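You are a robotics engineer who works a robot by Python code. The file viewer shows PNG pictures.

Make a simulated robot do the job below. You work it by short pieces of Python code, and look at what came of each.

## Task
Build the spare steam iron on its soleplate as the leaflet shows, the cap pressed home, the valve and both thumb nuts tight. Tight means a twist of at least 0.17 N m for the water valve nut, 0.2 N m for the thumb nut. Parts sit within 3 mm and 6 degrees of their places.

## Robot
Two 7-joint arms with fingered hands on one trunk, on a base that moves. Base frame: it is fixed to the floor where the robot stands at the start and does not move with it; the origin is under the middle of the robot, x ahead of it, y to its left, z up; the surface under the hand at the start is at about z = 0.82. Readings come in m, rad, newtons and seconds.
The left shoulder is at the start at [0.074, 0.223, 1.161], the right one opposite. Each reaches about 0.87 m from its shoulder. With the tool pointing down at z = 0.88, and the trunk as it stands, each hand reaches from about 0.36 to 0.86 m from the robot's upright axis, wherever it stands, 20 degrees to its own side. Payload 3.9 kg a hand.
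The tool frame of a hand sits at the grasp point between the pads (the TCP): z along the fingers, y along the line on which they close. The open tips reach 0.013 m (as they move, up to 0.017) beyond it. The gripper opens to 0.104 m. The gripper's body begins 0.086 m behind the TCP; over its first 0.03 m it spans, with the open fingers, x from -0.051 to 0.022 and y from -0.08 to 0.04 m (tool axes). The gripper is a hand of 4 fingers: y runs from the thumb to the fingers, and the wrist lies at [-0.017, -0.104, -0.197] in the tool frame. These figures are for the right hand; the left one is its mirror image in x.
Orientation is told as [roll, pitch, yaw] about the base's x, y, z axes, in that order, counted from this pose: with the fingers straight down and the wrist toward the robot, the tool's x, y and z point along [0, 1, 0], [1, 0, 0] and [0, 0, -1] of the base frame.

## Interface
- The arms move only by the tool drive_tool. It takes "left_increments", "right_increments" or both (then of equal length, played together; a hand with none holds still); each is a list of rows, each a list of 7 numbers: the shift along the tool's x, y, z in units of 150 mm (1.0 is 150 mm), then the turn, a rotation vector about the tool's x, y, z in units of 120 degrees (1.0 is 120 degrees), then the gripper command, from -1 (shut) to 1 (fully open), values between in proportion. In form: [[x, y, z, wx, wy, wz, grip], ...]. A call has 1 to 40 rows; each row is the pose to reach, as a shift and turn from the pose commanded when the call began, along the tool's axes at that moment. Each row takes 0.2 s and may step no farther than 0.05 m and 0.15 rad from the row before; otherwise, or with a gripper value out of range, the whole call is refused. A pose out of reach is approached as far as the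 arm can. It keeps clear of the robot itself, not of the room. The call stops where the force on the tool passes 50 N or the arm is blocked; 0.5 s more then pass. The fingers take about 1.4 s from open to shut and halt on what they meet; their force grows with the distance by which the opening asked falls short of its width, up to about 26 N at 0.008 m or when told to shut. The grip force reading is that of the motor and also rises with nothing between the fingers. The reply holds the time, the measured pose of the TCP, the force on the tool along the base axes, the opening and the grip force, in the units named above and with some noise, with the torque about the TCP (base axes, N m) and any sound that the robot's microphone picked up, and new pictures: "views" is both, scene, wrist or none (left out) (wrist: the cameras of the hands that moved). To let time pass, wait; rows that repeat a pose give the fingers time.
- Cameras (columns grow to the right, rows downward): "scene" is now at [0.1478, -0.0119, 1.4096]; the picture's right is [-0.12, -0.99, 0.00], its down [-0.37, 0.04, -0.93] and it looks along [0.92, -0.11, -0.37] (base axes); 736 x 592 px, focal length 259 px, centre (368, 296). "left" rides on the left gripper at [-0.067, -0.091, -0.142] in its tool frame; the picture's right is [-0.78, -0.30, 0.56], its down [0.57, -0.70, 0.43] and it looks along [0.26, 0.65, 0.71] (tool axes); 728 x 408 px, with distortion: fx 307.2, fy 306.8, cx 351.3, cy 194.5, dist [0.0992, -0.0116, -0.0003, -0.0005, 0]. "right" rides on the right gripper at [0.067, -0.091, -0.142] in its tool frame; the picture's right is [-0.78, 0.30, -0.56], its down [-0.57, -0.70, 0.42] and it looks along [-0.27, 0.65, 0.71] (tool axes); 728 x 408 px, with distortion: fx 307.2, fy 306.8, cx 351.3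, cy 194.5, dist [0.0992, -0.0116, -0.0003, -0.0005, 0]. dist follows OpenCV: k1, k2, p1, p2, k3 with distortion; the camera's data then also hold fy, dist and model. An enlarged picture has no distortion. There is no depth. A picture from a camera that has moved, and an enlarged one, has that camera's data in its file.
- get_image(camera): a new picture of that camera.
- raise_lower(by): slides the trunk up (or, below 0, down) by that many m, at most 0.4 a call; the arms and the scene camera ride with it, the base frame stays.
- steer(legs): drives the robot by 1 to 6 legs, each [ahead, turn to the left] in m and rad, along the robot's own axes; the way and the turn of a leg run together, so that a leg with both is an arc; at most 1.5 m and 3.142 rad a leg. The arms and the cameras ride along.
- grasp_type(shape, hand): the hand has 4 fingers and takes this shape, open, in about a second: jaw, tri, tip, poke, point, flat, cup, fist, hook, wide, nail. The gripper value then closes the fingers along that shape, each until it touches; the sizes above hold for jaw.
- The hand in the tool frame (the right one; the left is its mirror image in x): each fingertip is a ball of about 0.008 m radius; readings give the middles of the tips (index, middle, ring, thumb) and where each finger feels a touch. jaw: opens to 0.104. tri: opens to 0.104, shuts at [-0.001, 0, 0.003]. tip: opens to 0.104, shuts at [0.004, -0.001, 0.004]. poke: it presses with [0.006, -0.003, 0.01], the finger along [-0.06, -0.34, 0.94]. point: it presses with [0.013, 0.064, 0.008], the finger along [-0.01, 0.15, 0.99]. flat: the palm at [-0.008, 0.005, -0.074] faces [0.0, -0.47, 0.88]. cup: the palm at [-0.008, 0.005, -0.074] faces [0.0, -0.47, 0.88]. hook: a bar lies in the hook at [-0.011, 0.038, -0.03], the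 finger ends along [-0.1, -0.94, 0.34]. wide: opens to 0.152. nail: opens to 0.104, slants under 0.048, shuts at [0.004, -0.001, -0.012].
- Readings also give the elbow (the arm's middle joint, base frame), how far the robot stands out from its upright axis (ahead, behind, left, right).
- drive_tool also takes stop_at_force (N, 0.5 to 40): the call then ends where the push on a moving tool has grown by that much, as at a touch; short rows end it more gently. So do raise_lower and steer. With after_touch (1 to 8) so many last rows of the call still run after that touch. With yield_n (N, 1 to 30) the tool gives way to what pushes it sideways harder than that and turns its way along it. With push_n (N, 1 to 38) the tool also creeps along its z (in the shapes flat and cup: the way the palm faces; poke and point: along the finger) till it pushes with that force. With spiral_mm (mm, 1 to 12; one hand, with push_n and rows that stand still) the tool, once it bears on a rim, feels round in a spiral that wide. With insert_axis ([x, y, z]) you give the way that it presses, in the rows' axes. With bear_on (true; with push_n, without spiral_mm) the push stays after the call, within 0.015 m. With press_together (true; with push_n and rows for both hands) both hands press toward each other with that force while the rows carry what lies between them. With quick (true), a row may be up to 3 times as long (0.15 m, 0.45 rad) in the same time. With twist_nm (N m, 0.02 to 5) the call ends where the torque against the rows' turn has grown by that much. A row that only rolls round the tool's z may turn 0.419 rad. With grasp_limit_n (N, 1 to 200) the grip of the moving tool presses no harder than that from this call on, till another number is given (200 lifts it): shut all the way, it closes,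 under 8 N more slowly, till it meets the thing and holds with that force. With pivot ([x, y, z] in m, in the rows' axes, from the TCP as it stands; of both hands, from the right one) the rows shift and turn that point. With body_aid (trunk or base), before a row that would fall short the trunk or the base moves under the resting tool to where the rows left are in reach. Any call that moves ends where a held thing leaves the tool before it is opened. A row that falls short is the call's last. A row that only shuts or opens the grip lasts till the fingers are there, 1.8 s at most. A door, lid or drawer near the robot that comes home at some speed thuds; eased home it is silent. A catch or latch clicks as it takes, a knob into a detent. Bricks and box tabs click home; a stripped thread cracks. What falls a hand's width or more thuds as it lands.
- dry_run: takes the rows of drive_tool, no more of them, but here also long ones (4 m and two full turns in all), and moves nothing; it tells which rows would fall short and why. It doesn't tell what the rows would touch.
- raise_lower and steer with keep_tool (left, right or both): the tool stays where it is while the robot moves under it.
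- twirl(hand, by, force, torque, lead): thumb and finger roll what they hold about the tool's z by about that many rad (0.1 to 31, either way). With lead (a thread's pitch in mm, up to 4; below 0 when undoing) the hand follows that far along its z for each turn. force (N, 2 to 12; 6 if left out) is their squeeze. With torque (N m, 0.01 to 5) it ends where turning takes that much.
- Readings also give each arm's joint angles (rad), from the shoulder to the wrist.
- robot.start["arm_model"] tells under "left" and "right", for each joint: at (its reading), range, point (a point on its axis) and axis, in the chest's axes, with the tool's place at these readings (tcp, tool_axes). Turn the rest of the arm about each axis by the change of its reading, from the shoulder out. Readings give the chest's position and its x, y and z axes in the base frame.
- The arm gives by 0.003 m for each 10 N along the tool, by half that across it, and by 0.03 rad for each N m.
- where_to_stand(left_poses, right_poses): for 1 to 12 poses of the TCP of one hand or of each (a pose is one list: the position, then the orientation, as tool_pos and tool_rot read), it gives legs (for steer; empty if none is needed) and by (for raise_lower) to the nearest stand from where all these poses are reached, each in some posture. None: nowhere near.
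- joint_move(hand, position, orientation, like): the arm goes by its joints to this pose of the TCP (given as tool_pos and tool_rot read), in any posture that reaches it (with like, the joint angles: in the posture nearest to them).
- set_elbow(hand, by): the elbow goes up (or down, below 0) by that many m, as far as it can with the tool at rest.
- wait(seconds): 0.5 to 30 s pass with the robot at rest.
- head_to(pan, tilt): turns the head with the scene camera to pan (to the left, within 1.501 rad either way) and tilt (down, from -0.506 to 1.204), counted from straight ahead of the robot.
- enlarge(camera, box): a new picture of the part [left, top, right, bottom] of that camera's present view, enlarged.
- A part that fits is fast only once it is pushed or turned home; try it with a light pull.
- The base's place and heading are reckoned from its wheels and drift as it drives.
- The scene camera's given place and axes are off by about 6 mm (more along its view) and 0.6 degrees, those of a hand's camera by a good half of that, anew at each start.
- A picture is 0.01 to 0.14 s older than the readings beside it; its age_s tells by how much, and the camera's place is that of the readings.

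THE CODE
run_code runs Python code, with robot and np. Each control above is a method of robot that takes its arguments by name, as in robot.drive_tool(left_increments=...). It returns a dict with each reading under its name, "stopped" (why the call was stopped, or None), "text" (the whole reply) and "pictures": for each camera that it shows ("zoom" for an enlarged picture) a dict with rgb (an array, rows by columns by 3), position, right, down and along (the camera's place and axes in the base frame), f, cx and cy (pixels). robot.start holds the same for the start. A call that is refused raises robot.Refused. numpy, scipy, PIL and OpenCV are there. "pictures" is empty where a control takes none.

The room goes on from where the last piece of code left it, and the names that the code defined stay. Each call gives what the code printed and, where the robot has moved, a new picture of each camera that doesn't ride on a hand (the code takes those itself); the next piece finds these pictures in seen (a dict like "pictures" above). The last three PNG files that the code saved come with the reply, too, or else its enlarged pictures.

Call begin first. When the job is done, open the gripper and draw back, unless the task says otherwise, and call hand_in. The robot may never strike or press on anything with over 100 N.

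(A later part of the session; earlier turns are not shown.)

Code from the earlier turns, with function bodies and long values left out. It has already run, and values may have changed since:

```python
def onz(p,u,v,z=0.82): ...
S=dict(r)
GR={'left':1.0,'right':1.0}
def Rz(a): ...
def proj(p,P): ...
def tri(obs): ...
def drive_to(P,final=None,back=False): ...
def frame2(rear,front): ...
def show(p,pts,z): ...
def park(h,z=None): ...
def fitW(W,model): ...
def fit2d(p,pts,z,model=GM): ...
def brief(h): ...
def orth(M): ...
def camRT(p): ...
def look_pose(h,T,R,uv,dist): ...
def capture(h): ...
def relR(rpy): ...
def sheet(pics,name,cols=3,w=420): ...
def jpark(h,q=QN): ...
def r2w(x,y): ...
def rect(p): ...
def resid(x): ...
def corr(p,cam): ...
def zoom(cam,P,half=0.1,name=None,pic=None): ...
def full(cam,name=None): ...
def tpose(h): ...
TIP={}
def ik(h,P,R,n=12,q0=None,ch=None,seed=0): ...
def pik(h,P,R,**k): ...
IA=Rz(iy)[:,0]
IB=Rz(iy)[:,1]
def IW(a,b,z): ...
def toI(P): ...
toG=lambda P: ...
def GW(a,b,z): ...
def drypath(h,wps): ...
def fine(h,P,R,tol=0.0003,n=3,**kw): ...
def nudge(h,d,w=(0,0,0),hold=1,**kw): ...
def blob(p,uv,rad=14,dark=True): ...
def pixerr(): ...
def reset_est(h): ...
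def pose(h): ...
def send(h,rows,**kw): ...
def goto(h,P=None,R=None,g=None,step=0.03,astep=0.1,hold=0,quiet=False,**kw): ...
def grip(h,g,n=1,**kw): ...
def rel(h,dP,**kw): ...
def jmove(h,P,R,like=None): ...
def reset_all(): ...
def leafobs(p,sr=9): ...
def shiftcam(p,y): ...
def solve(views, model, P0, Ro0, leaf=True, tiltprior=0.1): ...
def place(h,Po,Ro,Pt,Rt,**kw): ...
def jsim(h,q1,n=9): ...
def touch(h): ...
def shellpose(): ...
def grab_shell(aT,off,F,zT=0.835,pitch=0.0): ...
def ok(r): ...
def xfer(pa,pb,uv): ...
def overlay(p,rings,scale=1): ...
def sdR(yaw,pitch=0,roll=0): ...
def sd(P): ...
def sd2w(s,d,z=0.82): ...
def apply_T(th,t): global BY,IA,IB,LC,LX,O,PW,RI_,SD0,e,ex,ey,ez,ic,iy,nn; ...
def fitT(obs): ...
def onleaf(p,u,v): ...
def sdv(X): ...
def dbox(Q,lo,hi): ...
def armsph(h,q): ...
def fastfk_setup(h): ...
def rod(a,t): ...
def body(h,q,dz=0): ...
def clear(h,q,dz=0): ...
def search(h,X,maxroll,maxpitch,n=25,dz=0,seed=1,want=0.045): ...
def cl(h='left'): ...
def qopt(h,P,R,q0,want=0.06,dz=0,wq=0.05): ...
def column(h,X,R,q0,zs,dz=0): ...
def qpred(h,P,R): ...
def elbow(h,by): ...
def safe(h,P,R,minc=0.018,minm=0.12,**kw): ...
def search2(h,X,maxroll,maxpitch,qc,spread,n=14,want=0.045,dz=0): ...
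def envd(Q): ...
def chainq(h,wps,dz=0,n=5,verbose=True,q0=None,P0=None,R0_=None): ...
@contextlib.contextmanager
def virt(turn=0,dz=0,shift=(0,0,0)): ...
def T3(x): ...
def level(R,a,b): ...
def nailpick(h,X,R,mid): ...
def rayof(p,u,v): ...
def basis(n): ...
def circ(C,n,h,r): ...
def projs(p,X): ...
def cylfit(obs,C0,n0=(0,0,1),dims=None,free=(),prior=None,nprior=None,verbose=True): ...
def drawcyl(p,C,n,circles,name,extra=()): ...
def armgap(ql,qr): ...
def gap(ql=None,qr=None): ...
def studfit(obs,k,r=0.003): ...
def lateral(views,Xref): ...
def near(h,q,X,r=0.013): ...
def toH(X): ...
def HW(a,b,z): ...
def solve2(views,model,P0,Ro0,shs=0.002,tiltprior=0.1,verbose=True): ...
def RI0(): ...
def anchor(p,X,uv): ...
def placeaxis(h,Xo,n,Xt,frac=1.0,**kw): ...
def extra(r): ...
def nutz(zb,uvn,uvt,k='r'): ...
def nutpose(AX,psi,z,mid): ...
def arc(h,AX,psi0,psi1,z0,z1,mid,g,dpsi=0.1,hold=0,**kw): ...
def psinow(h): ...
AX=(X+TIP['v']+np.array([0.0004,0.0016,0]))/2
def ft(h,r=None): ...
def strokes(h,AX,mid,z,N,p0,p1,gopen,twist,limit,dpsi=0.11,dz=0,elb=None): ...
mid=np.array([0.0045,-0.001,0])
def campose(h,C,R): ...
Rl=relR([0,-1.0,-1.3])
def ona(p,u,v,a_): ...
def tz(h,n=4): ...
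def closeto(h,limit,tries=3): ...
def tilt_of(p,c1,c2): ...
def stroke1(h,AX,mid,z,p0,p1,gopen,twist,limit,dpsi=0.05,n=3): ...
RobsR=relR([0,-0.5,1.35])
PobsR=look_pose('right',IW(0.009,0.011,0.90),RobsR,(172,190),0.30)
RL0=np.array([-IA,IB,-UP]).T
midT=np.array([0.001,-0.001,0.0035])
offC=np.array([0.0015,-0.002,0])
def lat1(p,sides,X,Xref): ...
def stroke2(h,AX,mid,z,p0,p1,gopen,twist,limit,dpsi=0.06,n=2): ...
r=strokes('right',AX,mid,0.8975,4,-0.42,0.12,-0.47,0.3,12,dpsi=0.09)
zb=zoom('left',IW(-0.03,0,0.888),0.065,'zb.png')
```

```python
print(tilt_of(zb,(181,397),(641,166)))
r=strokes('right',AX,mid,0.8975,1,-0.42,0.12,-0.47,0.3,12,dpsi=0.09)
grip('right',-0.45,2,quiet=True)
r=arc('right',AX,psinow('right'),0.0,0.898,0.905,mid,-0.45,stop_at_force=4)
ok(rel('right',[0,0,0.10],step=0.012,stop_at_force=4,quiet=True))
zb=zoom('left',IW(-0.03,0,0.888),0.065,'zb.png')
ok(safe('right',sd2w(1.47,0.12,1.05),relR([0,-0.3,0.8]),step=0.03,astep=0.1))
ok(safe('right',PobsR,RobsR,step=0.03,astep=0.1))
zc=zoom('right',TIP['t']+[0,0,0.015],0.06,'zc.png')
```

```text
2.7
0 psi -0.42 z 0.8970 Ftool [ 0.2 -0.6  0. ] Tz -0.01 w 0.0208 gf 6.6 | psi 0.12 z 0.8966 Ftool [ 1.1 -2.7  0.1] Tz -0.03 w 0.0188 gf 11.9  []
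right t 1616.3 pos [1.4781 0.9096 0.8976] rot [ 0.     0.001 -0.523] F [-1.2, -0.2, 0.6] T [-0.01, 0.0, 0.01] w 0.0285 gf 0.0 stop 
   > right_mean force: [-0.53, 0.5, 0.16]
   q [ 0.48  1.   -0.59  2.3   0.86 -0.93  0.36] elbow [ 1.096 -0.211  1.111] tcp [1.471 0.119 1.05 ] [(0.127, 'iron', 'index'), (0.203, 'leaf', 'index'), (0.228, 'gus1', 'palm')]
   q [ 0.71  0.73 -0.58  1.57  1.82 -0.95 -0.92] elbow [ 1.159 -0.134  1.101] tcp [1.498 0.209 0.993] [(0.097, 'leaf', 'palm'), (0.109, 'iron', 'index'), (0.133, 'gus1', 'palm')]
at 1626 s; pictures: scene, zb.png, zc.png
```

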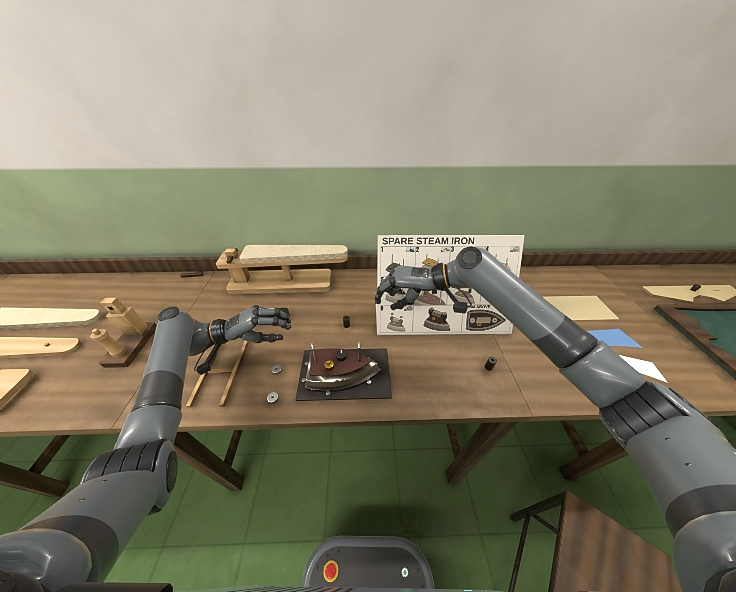

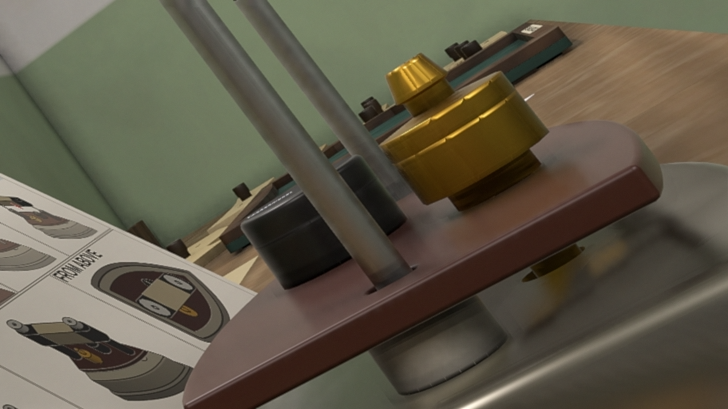

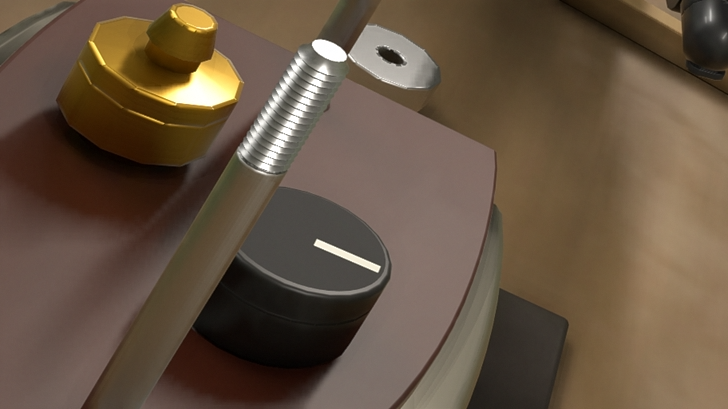

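```python
print(tilt_of(zb,(184,405),(640,166)))
B1=anchor(zc,TIP['f'],(329,50))
dv=onz(B1,379,269,0.8975)-onz(B1,316,243,0.8975); psc=np.arctan2(-dv@IA,dv@IB); print(np.degrees(psc))
ob=[(B1,'c',0,'R',[(283,187),(330,200),(370,227),(390,262),(378,286),(340,295),(290,287),(240,258)]),(B1,'c','H','R',[(196,333),(240,357),(290,367),(340,358)])]
Cs,ns,_=cylfit(ob,TIP['t']+[0,0,0.006],dims={'R':0.013,'H':-0.016},prior=(0.5,0.5,5)); print(toI(Cs))
ok(safe('left',sd2w(1.82,0.16,1.0),Rl,step=0.025)); ok(safe('left',sd2w(1.76,0.14,1.02),sdR(-0.5,-0.2),step=0.03,astep=0.1))
Pt=TIP['t']-RL0@offC; Pt[2]=1.0
ok(safe('left',Pt,RL0,step=0.025)); print(gap())
Pt[2]=0.8965
r=goto('left',Pt,RL0,step=0.006,stop_at_force=3)
zb=zoom('right',TIP['t']+[0,0,0.01],0.05,'zb.png')
```

```text
1.6
  cam shift [ 1.1 -0.3  0.7]
3.1111560277566963
cyl C [1.4859 0.8707 0.8977] n [-0.033  0.044  0.998] tilt 3.1 {} rms 0.14
[0.00919259 0.01123023 0.8977107 ]
   q [ 0.36  0.48  0.42  1.29  1.96 -1.68 -1.31] elbow [ 1.904 -0.206  1.023] tcp [1.82 0.16 1.  ] [(0.148, 'iron', 'index'), (0.164, 'table', 'thumb'), (0.273, 'post2', 'index')]
   q [ 0.14  0.6  -0.07  2.22  0.73 -1.34  0.04] elbow [ 1.923 -0.266  1.011] tcp [1.76 0.14 1.02] [(0.103, 'iron', 'index'), (0.224, 'post2', 'index'), (0.229, 'table', 'thumb')]
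   q [ 0.41  0.29 -0.61  2.1   0.02 -1.78  0.82] elbow [ 1.821 -0.195  0.995] tcp [1.612 0.116 1.   ] [(0.063, 'iron', 'thumb'), (0.17, 'leaf', 'index'), (0.18, 'post2', 'index')]
(np.float64(0.064), 'index', 'index')
left t 1637.5 pos [1.4862 0.8689 0.8959] rot [ 0.004  0.004 -0.637] F [0.7, -0.5, 0.0] T [0.01, 0.0, -0.03] w 0.0379 gf 0.1 stop
at 1637 s; pictures: scene, zb.png
```

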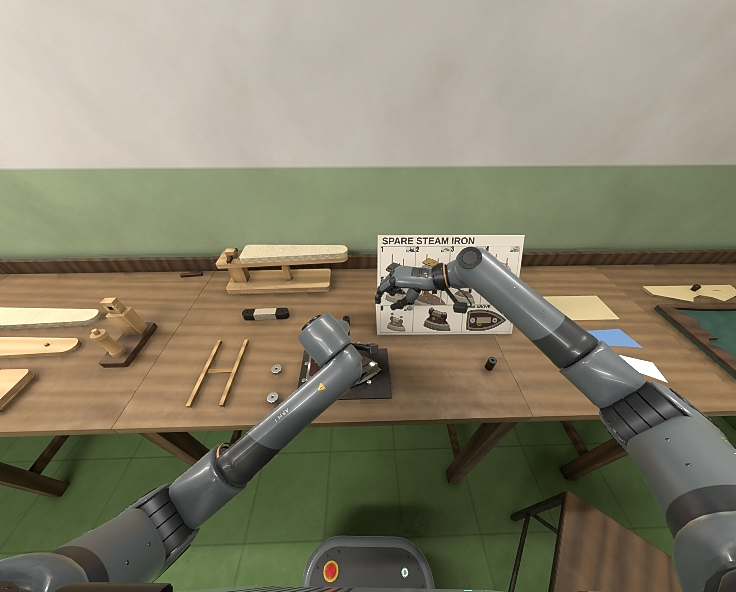

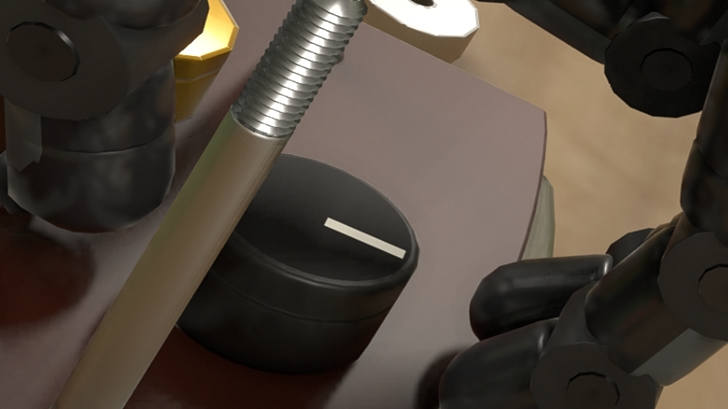

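```python
r=closeto('left',10); brief('left'); extra(r)
r=send('left',[[0,0,-0.002/0.15,0,0,0,-1]]*3); brief('left'); extra(r)
zb=zoom('right',TIP['t']+[0,0,0.01],0.05,'zb.png')
```

```text
left t 1640.8 pos [1.4863 0.8687 0.8958] rot [ 0.004  0.004 -0.637] F [-0.1, 0.0, 0.2] T [-0.01, -0.02, 0.01] w 0.0148 gf 7.0 stop 
   > left_mean force: [-0.03, -0.58, 0.01]
   > left_touch: [[-0.0053, 0.0063, 0.0026], [0.0088, 0.0082, 0.0033], -, [0.0013, -0.0173, 0.0028]]

left t 1641.5 pos [1.4859 0.8676 0.8973] rot [ 0.004  0.004 -0.637] F [-0.5, 0.8, 0.2] T [0.01, 0.0, 0.01] w 0.0147 gf 6.7 stop 
   > left_mean force: [0.32, -0.2, -0.13]
   > left_touch: [[-0.005, 0.0064, 0.0025], [0.0084, 0.0074, 0.0025], -, [0.0009, -0.0167, 0.0029]]
at 1642 s; pictures: scene, zb.png
```

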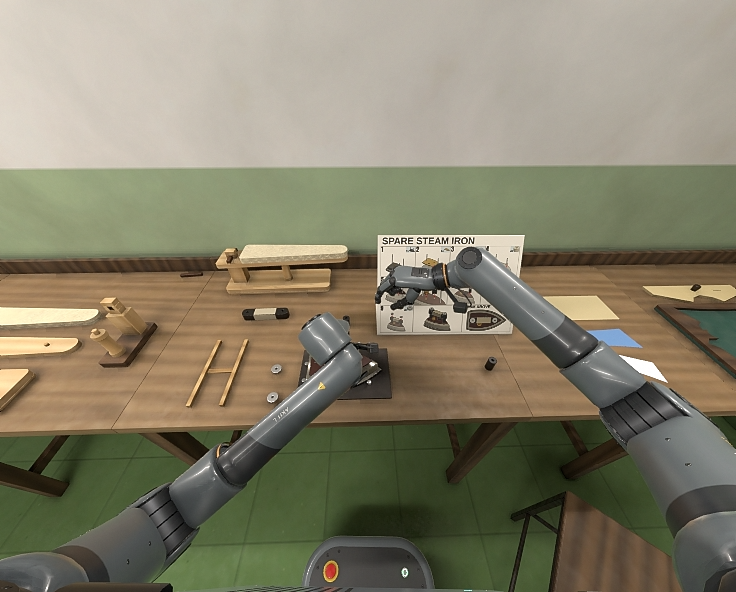

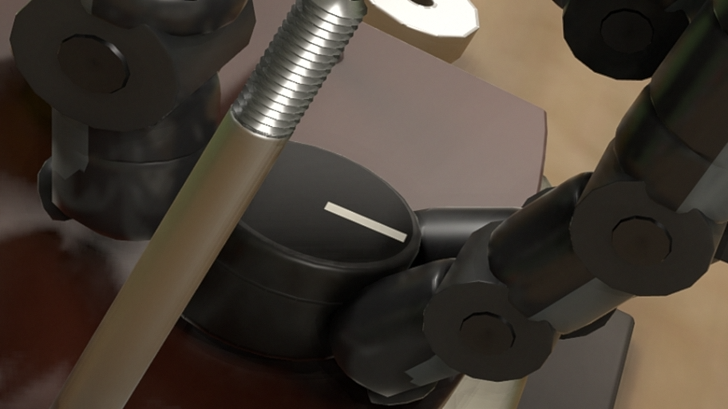

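```python
dv=onz(zb,405,238,0.8995)-onz(zb,326,206,0.8995); psc=np.arctan2(-dv@IA,dv@IB); print(np.degrees(psc))
P,R=pose('left'); X=P+R@np.array([0.0015,-0.004,0]); Rc=Rz(-psc)
goto('left',X+Rc@(P-X),Rc@R,quiet=True)
r=rel('left',[0,0,-0.005],step=0.001,stop_at_force=4); extra(r)
r=grip('left',-1,6,push_n=5); reset_est('left'); extra(r)
zb=zoom('right',TIP['t']+[0,0,0.01],0.05,'zb.png')
```

```text
4.175972973095543
left t 1644.1 pos [1.4863 0.8675 0.8948] rot [ 0.003  0.001 -0.712] F [0.5, -0.6, 0.4] T [0.02, 0.0, -0.01] w 0.0166 gf 10.1 stop stopped in row 6 (left hand): the force on the tool changed by as much as was asked; the c
   > left_touch: [[-0.0044, 0.0067, 0.0027], [0.0087, 0.0075, 0.003], -, [0.0006, -0.0171, 0.0014]]
   > heard: snap
heard: snap
stopped in row 6 (left hand): the force on the tool changed by as much as was asked; the commanded pose now lies on the row's line, as far along as the tool got
left t 1645.6 pos [1.4861 0.8656 0.8951] rot [ 0.001 -0.001 -0.709] F [-0.1, -1.2, 5.2] T [-0.04, 0.06, 0.06] w 0.0153 gf 10.7 stop 
   > left_mean force: [0.15, -0.13, 3.92]
   > left_touch: [[-0.0123, 0.0123, 0.0129], [0.0107, 0.0095, 0.0126], -, [-0.0047, -0.0299, 0.0127]]
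at 1646 s; pictures: scene, zb.png
```

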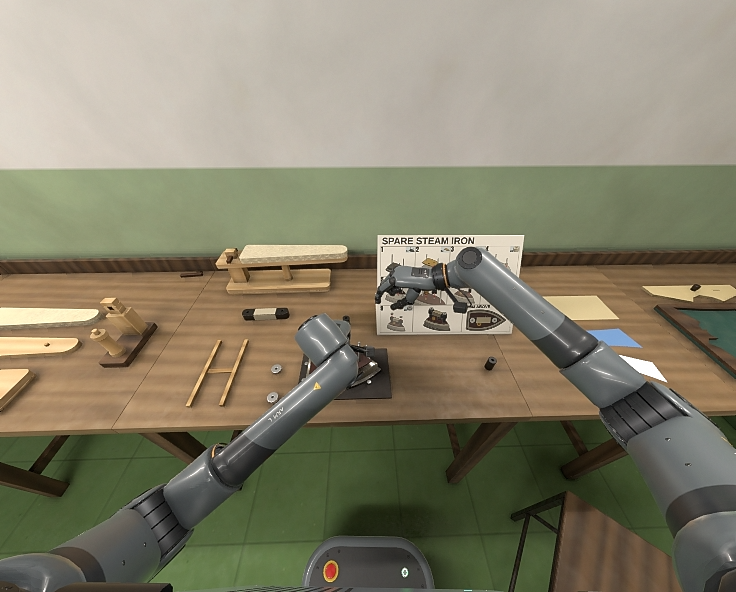

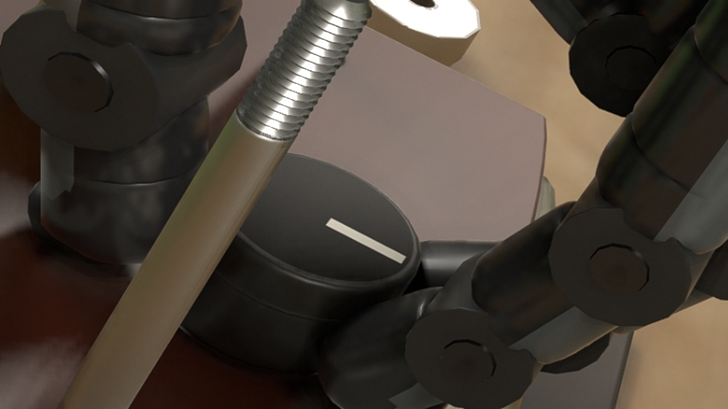

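```python
rel('left',[0,0,0.0015],quiet=True)
r=grip('left',-0.28,2); extra(r)
r=rel('left',[0,0,0.11],step=0.012,stop_at_force=4,quiet=True); extra(r)
zc=zoom('right',TIP['t']+[0,0,0.015],0.06,'zc.png')
PO2=sd2w(1.615,0.28,0.857)
ok(safe('left',sd2w(1.72,0.22,1.02),sdR(-0.6),step=0.03))
zs_=zoom('scene',PO2,0.05,'zs.png')
```

```text
left t 1647.4 pos [1.4867 0.8676 0.8929] rot [ 0.004  0.003 -0.708] F [0.0, 0.5, 3.1] T [0.02, 0.03, 0.02] w 0.0401 gf 5.8 stop 
   > left_mean force: [-0.16, -0.65, 3.05]
   > left_touch: [-, [0.012, 0.0227, 0.009], -, [-0.0042, -0.0332, 0.0132]]
   > heard: pop
heard: pop
left t 1648.4 pos [1.4862 0.8675 0.8964] rot [ 0.004  0.002 -0.708] F [-0.5, -0.3, 0.7] T [-0.02, -0.01, 0.02] w 0.036 gf 0.1 stop stopped in row 2 (left hand): the held thing left the tool; the commanded pose is now the 
stopped in row 2 (left hand): the held thing left the tool; the commanded pose is now the measured one
NOT MOVED, predicted (-0.016, 'iron', 'thumb') [ 0.58  0.62 -0.29  1.81  0.84 -1.44  0.02] 0.5630554436250172
Traceback (most recent call last):
  File "code259", line 6, in <module>
    ok(safe('left',sd2w(1.72,0.22,1.02),sdR(-0.6),step=0.03))
       ~~~~^^^^^^^^^^^^^^^^^^^^^^^^^^^^^^^^^^^^^^^^^^^^^^^^^
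  File "code131", line 4, in safe
    if c[0]<minc or mg<minm: print('NOT MOVED, predicted',c,q.round(2),mg); raise RuntimeError('clearance')
                                                                            ^^^^^^^^^^^^^^^^^^^^^^^^^^^^^^^
RuntimeError: clearance
at 1648 s; pictures: scene, zc.png
```

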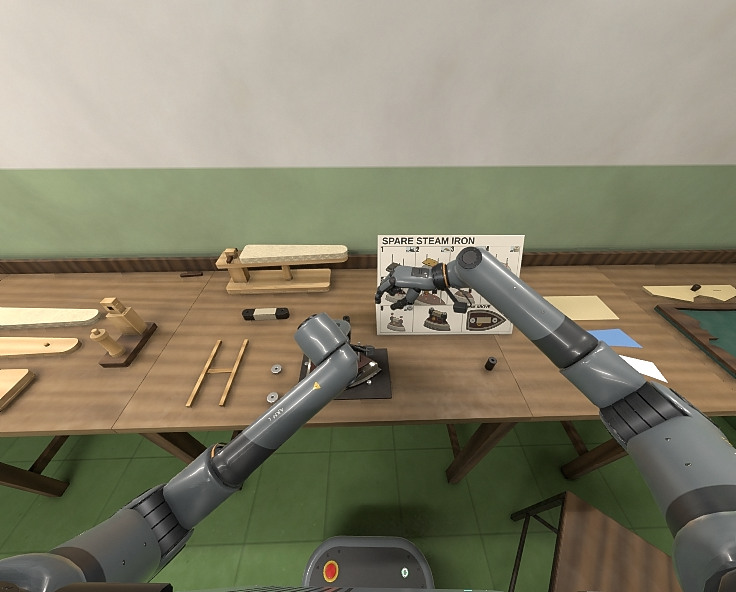

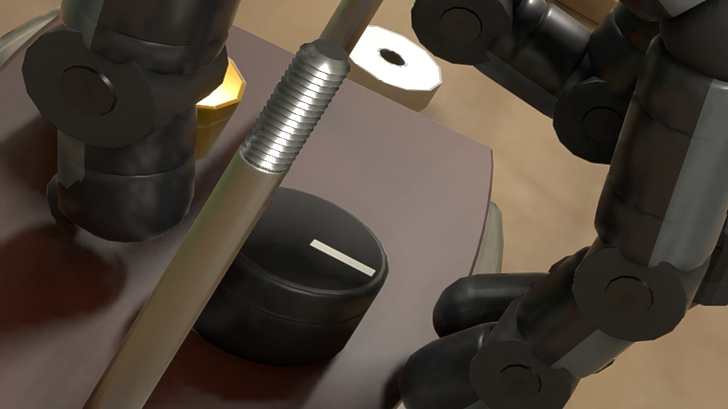

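```python
B1=anchor(zc,TIP['f'],(324,48))
dv=onz(B1,374,273,0.8975)-onz(B1,312,243,0.8975); psc=np.arctan2(-dv@IA,dv@IB); print(np.degrees(psc))
reset_est('left')
r=rel('left',[0,0,0.028],step=0.006,stop_at_force=4); extra(r)
r=grip('left',-0.93,2); print(S['left_fingertips'])
Pt=TIP['t']-RL0@np.array([0.0005,-0.001,0]); Pt[2]=0.918
goto('left',Pt,RL0,step=0.004,stop_at_force=3)
zb=zoom('right',TIP['t']+[0,0,0.015],0.06,'zb.png')
```

```text
cam shift [ 1.6 -0.7  0.7]
-3.5064212912169994
left t 1649.9 pos [1.4862 0.8682 0.9244] rot [ 0.004  0.002 -0.708] F [-0.6, -0.7, -0.5] T [0.01, -0.01, 0.01] w 0.036 gf 0.0 stop 

left t 1651.8 pos [1.4861 0.8683 0.9243] rot [ 0.004  0.002 -0.708] F [-1.1, -0.3, 0.1] T [-0.02, -0.01, 0.01] w 0.0046 gf 0.0 stop 
   > left_mean force: [-0.04, -0.02, 0.13]
[[-0.0083, 0.0085, 0.0028], [0.01, 0.0069, 0.0031], [0.0294, -0.0063, -0.0565], [-0.0012, -0.0048, 0.0011]]
left t 1652.7 pos [1.4866 0.8708 0.9176] rot [ 0.     0.001 -0.641] F [0.1, 0.4, -0.4] T [-0.02, -0.05, -0.06] w 0.0037 gf 0.0 stop
at 1653 s; pictures: scene, zb.png
```

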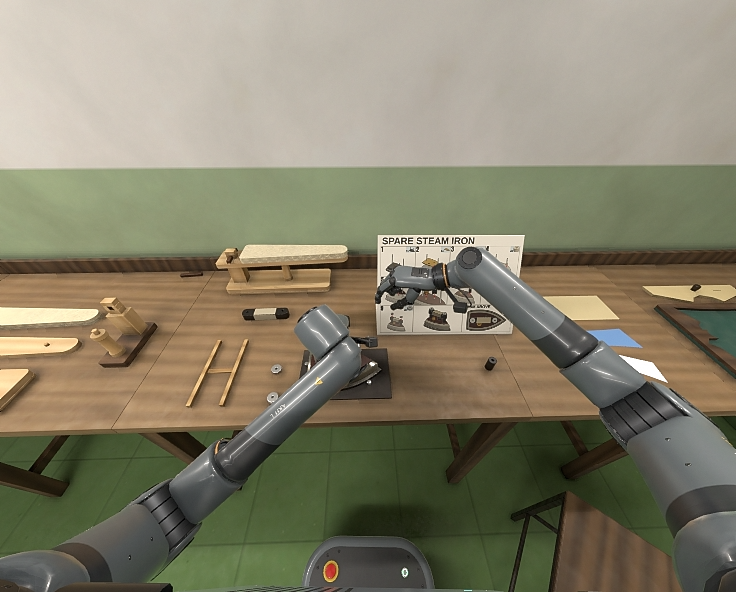

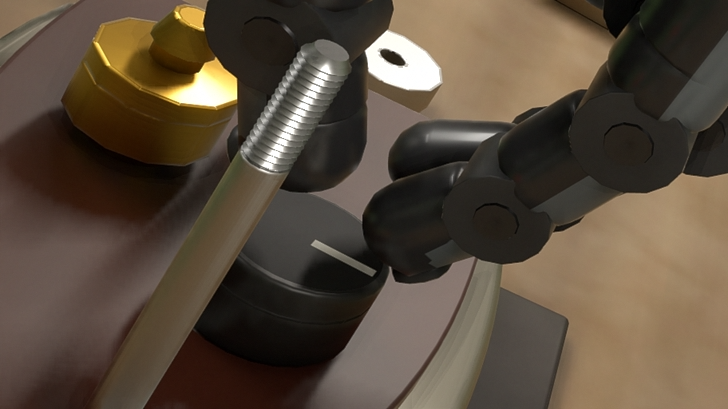

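```python
grip('left',-0.28,2,quiet=True)
Pt=TIP['t']-RL0@np.array([0.0015,-0.002,0]); Pt[2]=0.8985
goto('left',Pt,RL0,step=0.004,stop_at_force=3)
za=zoom('left',TIP['t']+[0,0,0.006],0.035,'za.png'); zb=zoom('right',TIP['t']+[0,0,0.006],0.035,'zb.png')
```

```text
left t 1653.9 pos [1.4867 0.871  0.9175] rot [ 0.002  0.001 -0.641] F [-0.3, 0.6, 0.7] T [-0.02, -0.01, -0.04] w 0.037 gf 0.0 stop 
   > left_mean force: [-0.04, 0.0, -0.11]
left t 1655.6 pos [1.4865 0.8692 0.8997] rot [ 0.002  0.001 -0.641] F [0.4, 0.8, -0.2] T [-0.03, 0.0, -0.02] w 0.037 gf 0.0 stop
at 1656 s; pictures: scene, za.png, zb.png
```

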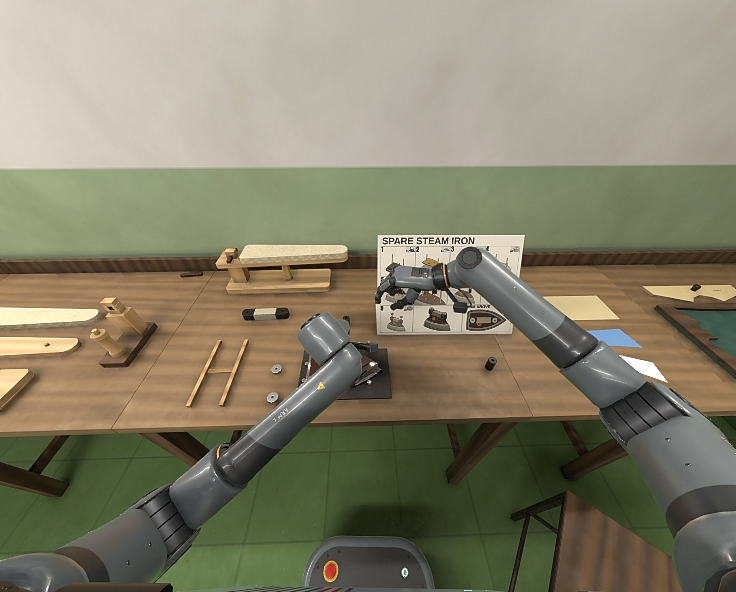

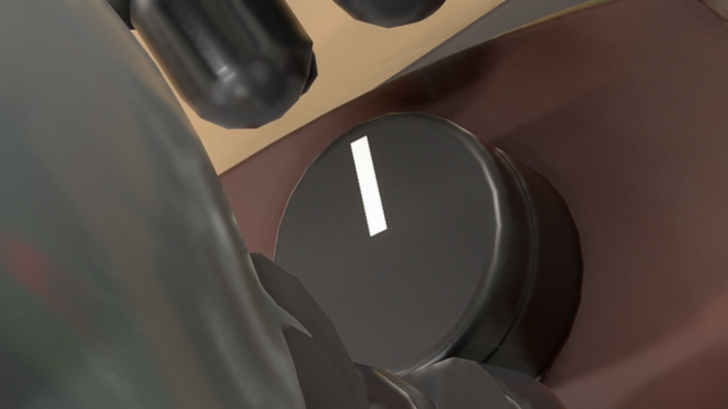

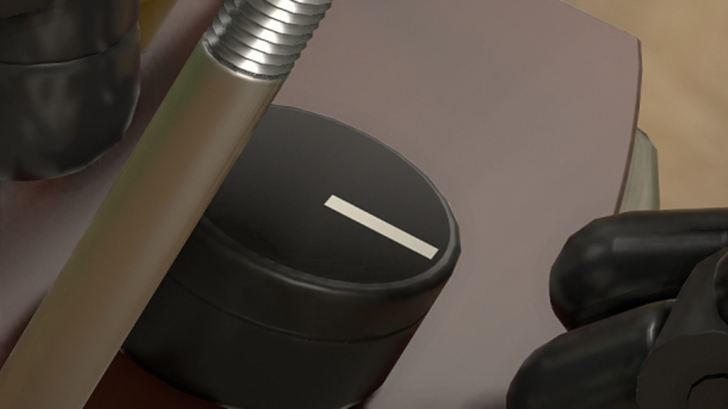

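```python
def pointer(za,ua,zb,ub):
    X1,r1_=tri([(za,*ua[0]),(zb,*ub[0])]); X2,r2_=tri([(za,*ua[1]),(zb,*ub[1])]); dv=X2-X1
    ps=np.arctan2(-dv@IA,dv@IB); print('pointer deg %.1f slope %.1f'%(np.degrees(ps),np.degrees(dv[2]/np.linalg.norm(dv))),toI(X1).round(4),r1_,r2_); return ps
psc=pointer(za,[(378.5,233),(358.5,139.5)],zb,[(328,199.5),(435,254)])
if abs(psc)>0.03:
    rel('left',[0,0,-0.002],quiet=True)
    r=closeto('left',10); brief('left')
    P,R=pose('left'); X=P+R@np.array([0.0015,-0.003,0]); Rc=Rz(-psc)
    r=goto('left',X+Rc@(P-X)+[0,0,0.0012],Rc@R,hold=1); extra(r)
    za=zoom('left',TIP['t']+[0,0,0.006],0.035,'za.png'); zb=zoom('right',TIP['t']+[0,0,0.006],0.035,'zb.png')
```

```text
pointer deg -8.2 slope 1.9 [0.0087 0.0108 0.8961] [0.0002, 0.0002] [0.0002, 0.0002]
left t 1658.0 pos [1.4859 0.8678 0.8973] rot [ 0.002  0.001 -0.641] F [0.4, 0.1, 0.0] T [-0.01, 0.01, 0.01] w 0.0182 gf 7.9 stop 
   > left_mean force: [0.08, -0.1, 0.18]
   > left_touch: [[-0.0052, 0.009, 0.0029], [0.0084, 0.0087, 0.0043], -, [0.0003, -0.0155, 0.0028]]
left t 1658.8 pos [1.4866 0.8698 0.8982] rot [ 0.001  0.004 -0.499] F [-0.6, -0.6, -0.2] T [-0.02, 0.0, -0.01] w 0.0177 gf 8.8 stop 
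   > left_touch: [[-0.0054, 0.0083, 0.0037], [0.0095, 0.0088, 0.0041], -, [-0.0002, -0.0155, 0.0026]]
at 1659 s; pictures: scene, za.png, zb.png
```

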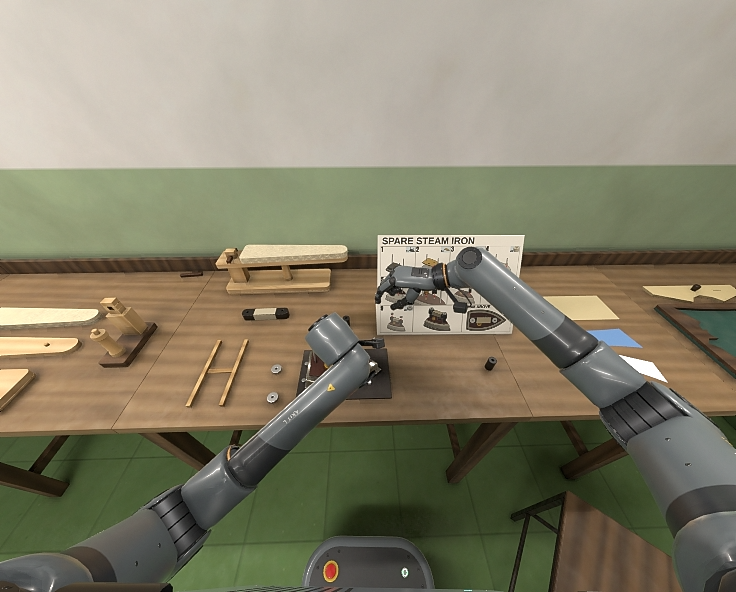

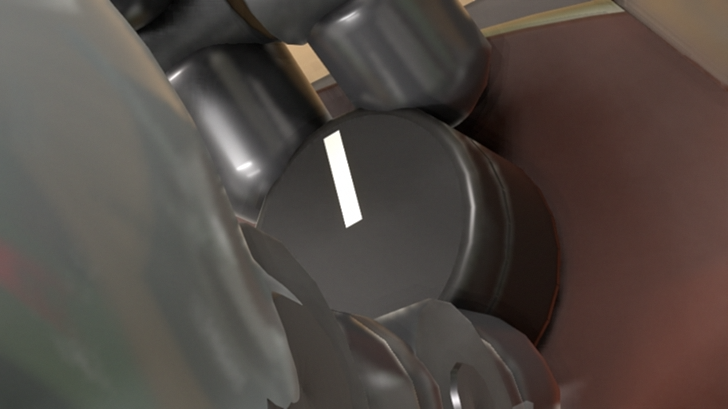

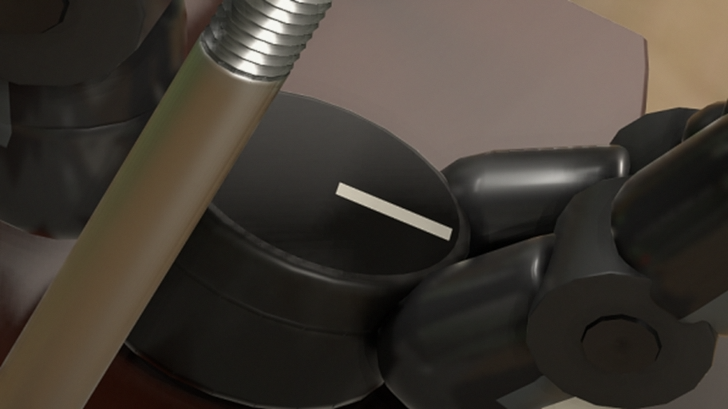

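```python
psc=pointer(za,[(354.5,223),(331.5,134.5)],zb,[(337,188),(451,235)])
if abs(psc)>0.025:
    P,R=pose('left'); X=P+R@np.array([0.0015,-0.003,0]); Rc=Rz(-psc); r=goto('left',X+Rc@(P-X),Rc@R,hold=1,quiet=True)
r=rel('left',[0,0,-0.0035],step=0.0007,stop_at_force=4,hold=1); extra(r)
za=zoom('left',TIP['t']+[0,0,0.006],0.035,'za.png'); zb=zoom('right',TIP['t']+[0,0,0.006],0.035,'zb.png')
```

```text
pointer deg 4.2 slope -0.6 [0.0074 0.0113 0.8976] [0.0003, 0.0003] [0.0003, 0.0003]
left t 1661.2 pos [1.4866 0.8689 0.8974] rot [ 0.002  0.002 -0.569] F [0.2, 1.2, 2.2] T [-0.01, 0.01, -0.06] w 0.0178 gf 10.0 stop stopped in row 6 (left hand): the force on the tool changed by as much as was asked; the c
   > left_touch: [[-0.0045, 0.0074, 0.0039], [0.0089, 0.0081, 0.0039], -, [0.0, -0.0159, 0.003]]
   > heard: snap
heard: snap
stopped in row 6 (left hand): the force on the tool changed by as much as was asked; the commanded pose now lies on the row's line, as far along as the tool got
at 1661 s; pictures: scene, za.png, zb.png
```

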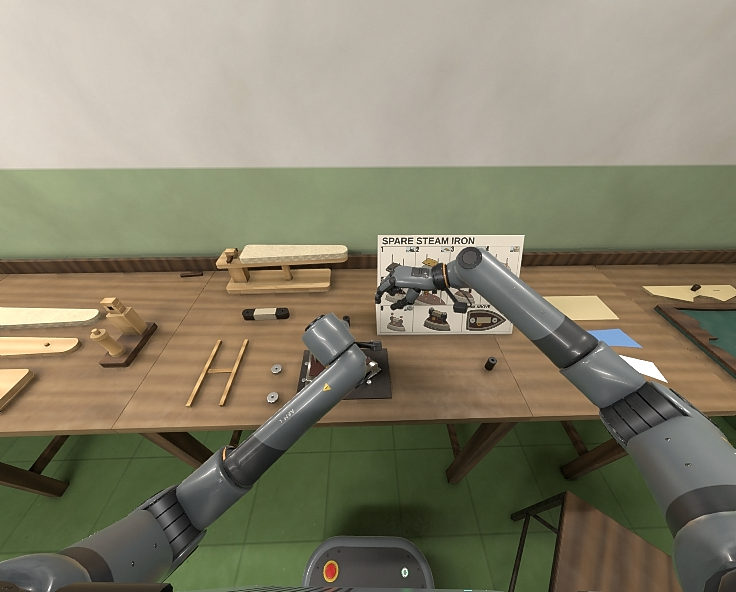

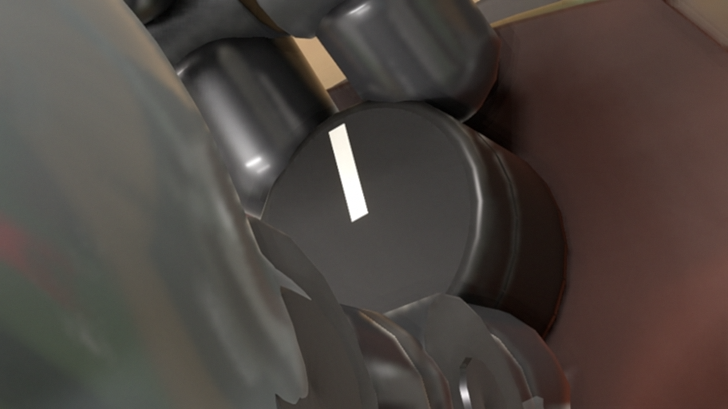

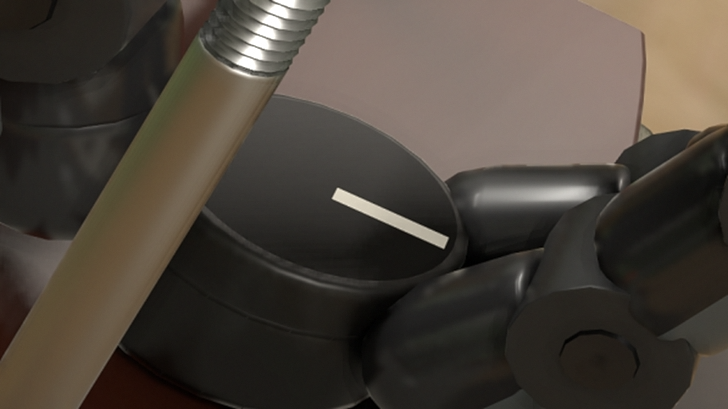

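```python
psc=pointer(za,[(360,217),(336.5,127.5)],zb,[(334,193),(447,243)])
print(pose('left')[0])
r=send('left',[[0,0,-0.001/0.15,0,0,0,-0.3]]*3); GR['left']=-0.3; brief('left'); extra(r)
r=rel('left',[0,0,0.03],step=0.006,stop_at_force=4); extra(r)
za=zoom('left',TIP['t']+[0,0,0.006],0.035,'za.png'); zb=zoom('right',TIP['t']+[0,0,0.006],0.035,'zb.png')
r=rel('left',[0,0,0.08],step=0.012,stop_at_force=4,quiet=True); extra(r)
```

```text
pointer deg -0.2 slope 0.4 [0.0081 0.0118 0.8973] [0.0006, 0.0006] [0.0006, 0.0006]
[1.4866 0.8689 0.8974]
left t 1662.3 pos [1.4866 0.8687 0.8971] rot [ 0.002  0.004 -0.569] F [-0.7, -0.8, 0.0] T [0.01, 0.03, 0.0] w 0.035 gf 0.0 stop 
   > left_mean force: [0.16, -0.14, 0.53]

left t 1664.0 pos [1.4865 0.8674 0.9276] rot [ 0.001  0.001 -0.57 ] F [0.4, 0.1, 0.2] T [-0.04, 0.02, 0.01] w 0.0364 gf 0.0 stop
at 1668 s; pictures: scene, za.png, zb.png
```

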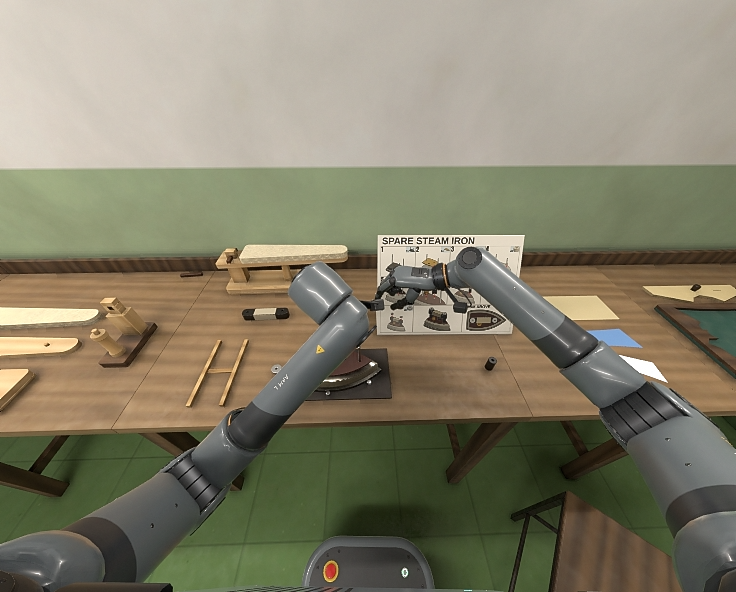

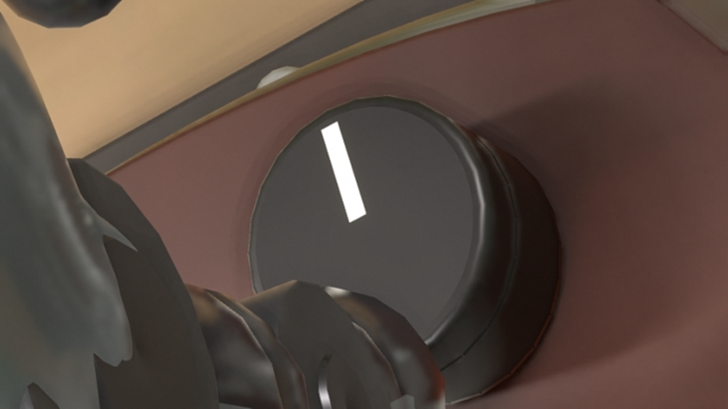

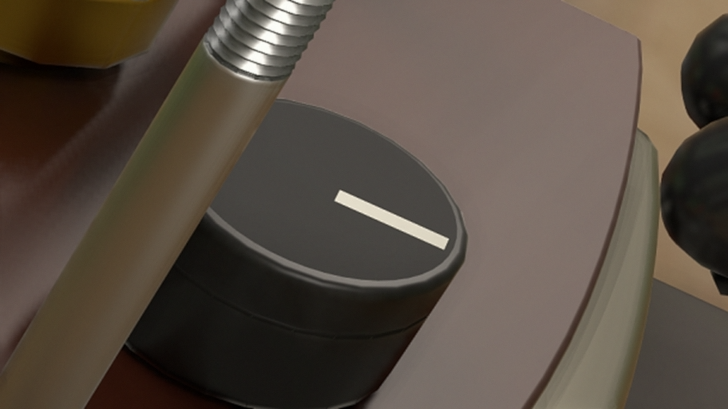

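```python
psc=pointer(za,[(357.5,218),(329.5,125)],zb,[(337,196),(447,244)])
ok(safe('right',sd2w(1.38,0.13,1.04),sdR(0.7,-0.2),step=0.03,astep=0.1))
ok(safe('left',sd2w(1.72,0.20,1.03),sdR(-0.7),step=0.03))
PO2=sd2w(1.615,0.28,0.857); PO1=sd2w(1.207,0.12,0.857)
zs_=zoom('scene',PO2,0.05,'zs.png')
for ps_ in (-0.6,-0.8,-1.0):
    chainq('left',[(sd2w(1.63,0.27,1.0),sdR(ps_)),(sd2w(1.615,0.28,0.852),sdR(ps_))])
```

```text
pointer deg -1.1 slope 1.4 [0.008  0.0119 0.897 ] [0.0005, 0.0005] [0.0005, 0.0005]
   q [ 0.43  1.27 -0.51  2.28  1.07 -0.85  0.33] elbow [ 1.051 -0.236  1.171] tcp [1.38  0.129 1.04 ] [(0.177, 'iron', 'index'), (0.184, 'leaf', 'index'), (0.224, 'gus1', 'index')]
   q [ 0.54  0.51 -0.17  1.86  0.83 -1.57 -0.12] elbow [ 1.883 -0.16   1.045] tcp [1.72  0.2   1.029] [(0.116, 'iron', 'thumb'), (0.188, 'leaf', 'index'), (0.191, 'post2', 'index')]
[1.63 0.27 1.  ] [ 0.75  0.35 -0.37  1.52  0.64 -1.39  0.01] mg 0.62 (0.072, 'leaf', 'index') [(0.072, 'leaf', 'index'), (0.125, 'iron', 'thumb'), (0.151, 'post2', 'index')]
[1.615 0.28  0.852] [ 0.66  0.25 -0.48  1.22  0.57 -1.04 -0.07] mg 0.65 (0.014, 'post2', 'index') [(0.014, 'post2', 'index'), (0.036, 'iron', 'fore'), (0.05, 'leaf', 'index')]
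[1.63 0.27 1.  ] [ 0.78  0.36 -0.34  1.46  0.79 -1.4  -0.21] mg 0.61 (0.071, 'leaf', 'index') [(0.071, 'leaf', 'index'), (0.13, 'iron', 'thumb'), (0.151, 'post2', 'index')]
[1.615 0.28  0.852] [ 0.71  0.26 -0.45  1.15  0.75 -1.07 -0.35] mg 0.66 (0.015, 'post2', 'index') [(0.015, 'post2', 'index'), (0.045, 'iron', 'cam'), (0.045, 'leaf', 'index')]
[1.63 0.27 1.  ] [ 0.83  0.37 -0.32  1.38  0.94 -1.43 -0.43] mg 0.58 (0.073, 'leaf', 'index') [(0.073, 'leaf', 'index'), (0.136, 'iron', 'thumb'), (0.151, 'post2', 'index')]
[1.615 0.28  0.852] [ 0.78  0.26 -0.42  1.05  0.91 -1.12 -0.63] mg 0.66 (0.017, 'post2', 'index') [(0.017, 'post2', 'index'), (0.038, 'leaf', 'index'), (0.051, 'iron', 'cam')]
at 1672 s; pictures: scene, zs.png
```

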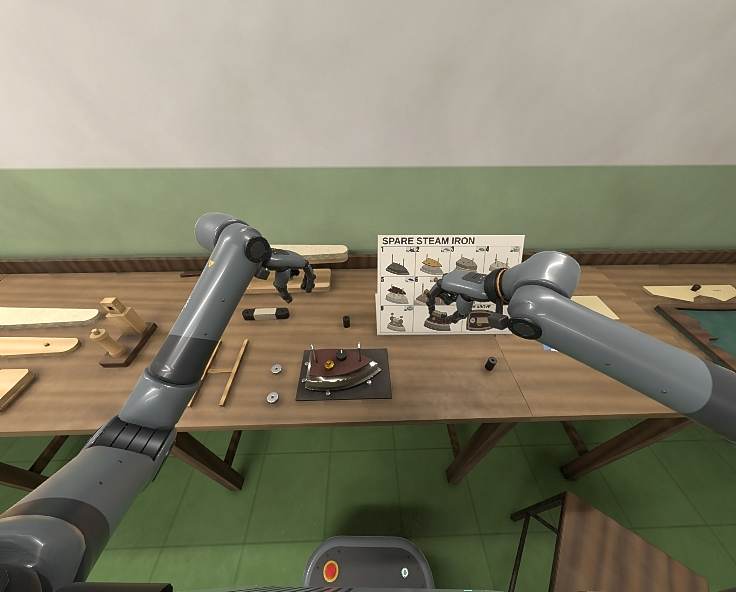

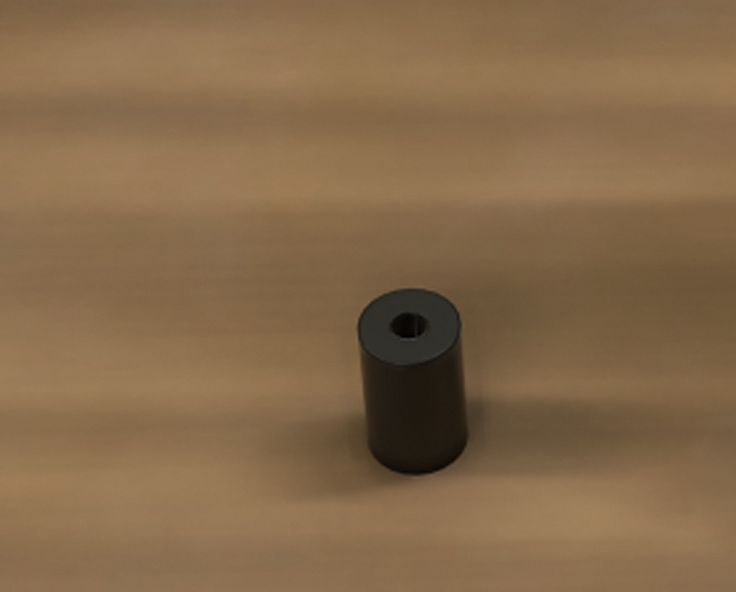

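```python
c0=onz(zs_,409,325,0.857); print(sd(c0)); Rp_=sdR(-0.8)
ok(safe('left',np.r_[c0[:2],1.0]-Rp_@midT,Rp_,step=0.03))
ok(safe('left',np.r_[c0[:2],0.89]-Rp_@midT,Rp_,step=0.02))
za=zoom('left',c0-[0,0,0.012],0.045,'za.png'); print(proj(za,c0))
```

```text
[1.614 0.274 0.857]
   q [ 0.81  0.35 -0.37  1.44  0.78 -1.39 -0.18] elbow [ 1.817 -0.098  1.078] tcp [1.613 0.273 1.004] [(0.058, 'leaf', 'index'), (0.135, 'iron', 'thumb'), (0.154, 'gus1', 'index')]
   q [ 0.71  0.3  -0.44  1.29  0.74 -1.17 -0.28] elbow [ 1.806 -0.119  1.052] tcp [1.614 0.274 0.893] [(0.036, 'leaf', 'index'), (0.049, 'post2', 'index'), (0.073, 'iron', 'cam')]
[322.56988225 197.8173056 ]
at 1676 s; pictures: scene, za.png
```

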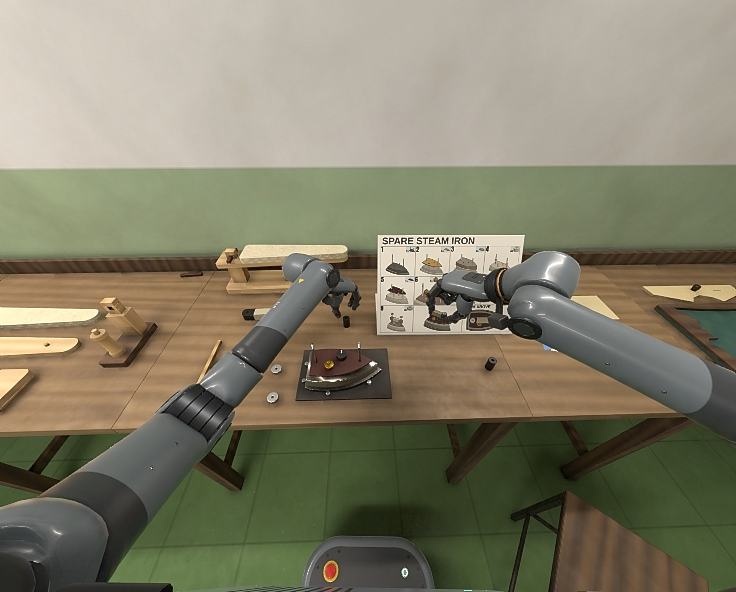

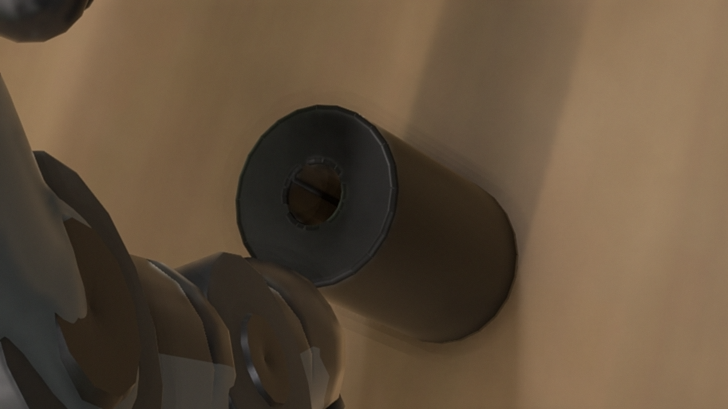

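```python
ob=[(za,'c',0,'R',[(237,205),(248,160),(280,119),(320,105),(360,114),(388,145),(398,190),(388,238),(355,275),(250,255)]),
    (za,'c','H','R',[(517,255),(505,213),(505,300),(470,333),(435,342)]),
    (zs_,'c',0,'R',[(358,327),(375,298),(410,288),(447,299),(461,323),(445,353),(408,365),(372,352)]),(zs_,'c','H','R',[(468,436),(452,463),(417,474),(382,463)])]
Cs,ns,dp_=cylfit(ob,c0,dims={'R':0.010,'H':-0.036},free=('R','H'),nprior=0.002)
Pg=np.r_[Cs[:2],0.8455]-Rp_@np.array([0.0015,-0.002,0.0035])
ok(goto('left',Pg+[0,0,0.025],Rp_,step=0.01,quiet=True))
r=goto('left',Pg,Rp_,step=0.004,stop_at_force=3)
closeto('left',10); brief('left'); print(S['left_fingertips'])
rel('left',[0,0,0.025],step=0.006)
P,R=pose('left'); za=zoom('left',P-[0,0,0.008],0.045,'za.png')
```

```text
cyl C [1.6127 0.7696 0.8541] n [-0.001  0.001  1.   ] tilt 0.1 {'R': np.float64(11.1), 'H': np.float64(-35.42)} rms 0.26
left t 1679.2 pos [1.6112 0.767  0.8486] rot [-0.006 -0.003 -1.488] F [0.1, 0.0, -0.7] T [-0.01, -0.02, -0.01] w 0.0364 gf 0.1 stop 
left t 1681.3 pos [1.6113 0.7673 0.8483] rot [-0.004 -0.003 -1.488] F [0.2, -0.1, -0.5] T [0.0, 0.0, -0.02] w 0.012 gf 10.2 stop 
   > left_mean force: [0.05, 0.3, 0.11]
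   > left_touch: [[-0.0045, 0.0099, 0.0038], [0.0075, 0.0091, 0.004], -, [0.0002, -0.0098, 0.0032]]
[[-0.0082, 0.0135, 0.0035], [0.0107, 0.0129, 0.0046], [0.0302, -0.0076, -0.0607], [0.0, -0.0161, 0.0031]]
left t 1682.6 pos [1.6102 0.766  0.8736] rot [-0.005 -0.004 -1.486] F [-0.6, -0.4, -0.8] T [-0.03, 0.0, 0.04] w 0.0118 gf 10.1 stop 
   > left_touch: [[-0.0044, 0.0099, 0.0041], [0.007, 0.0092, 0.004], -, [-0.0001, -0.0099, 0.0031]]
at 1683 s; pictures: scene, za.png
```

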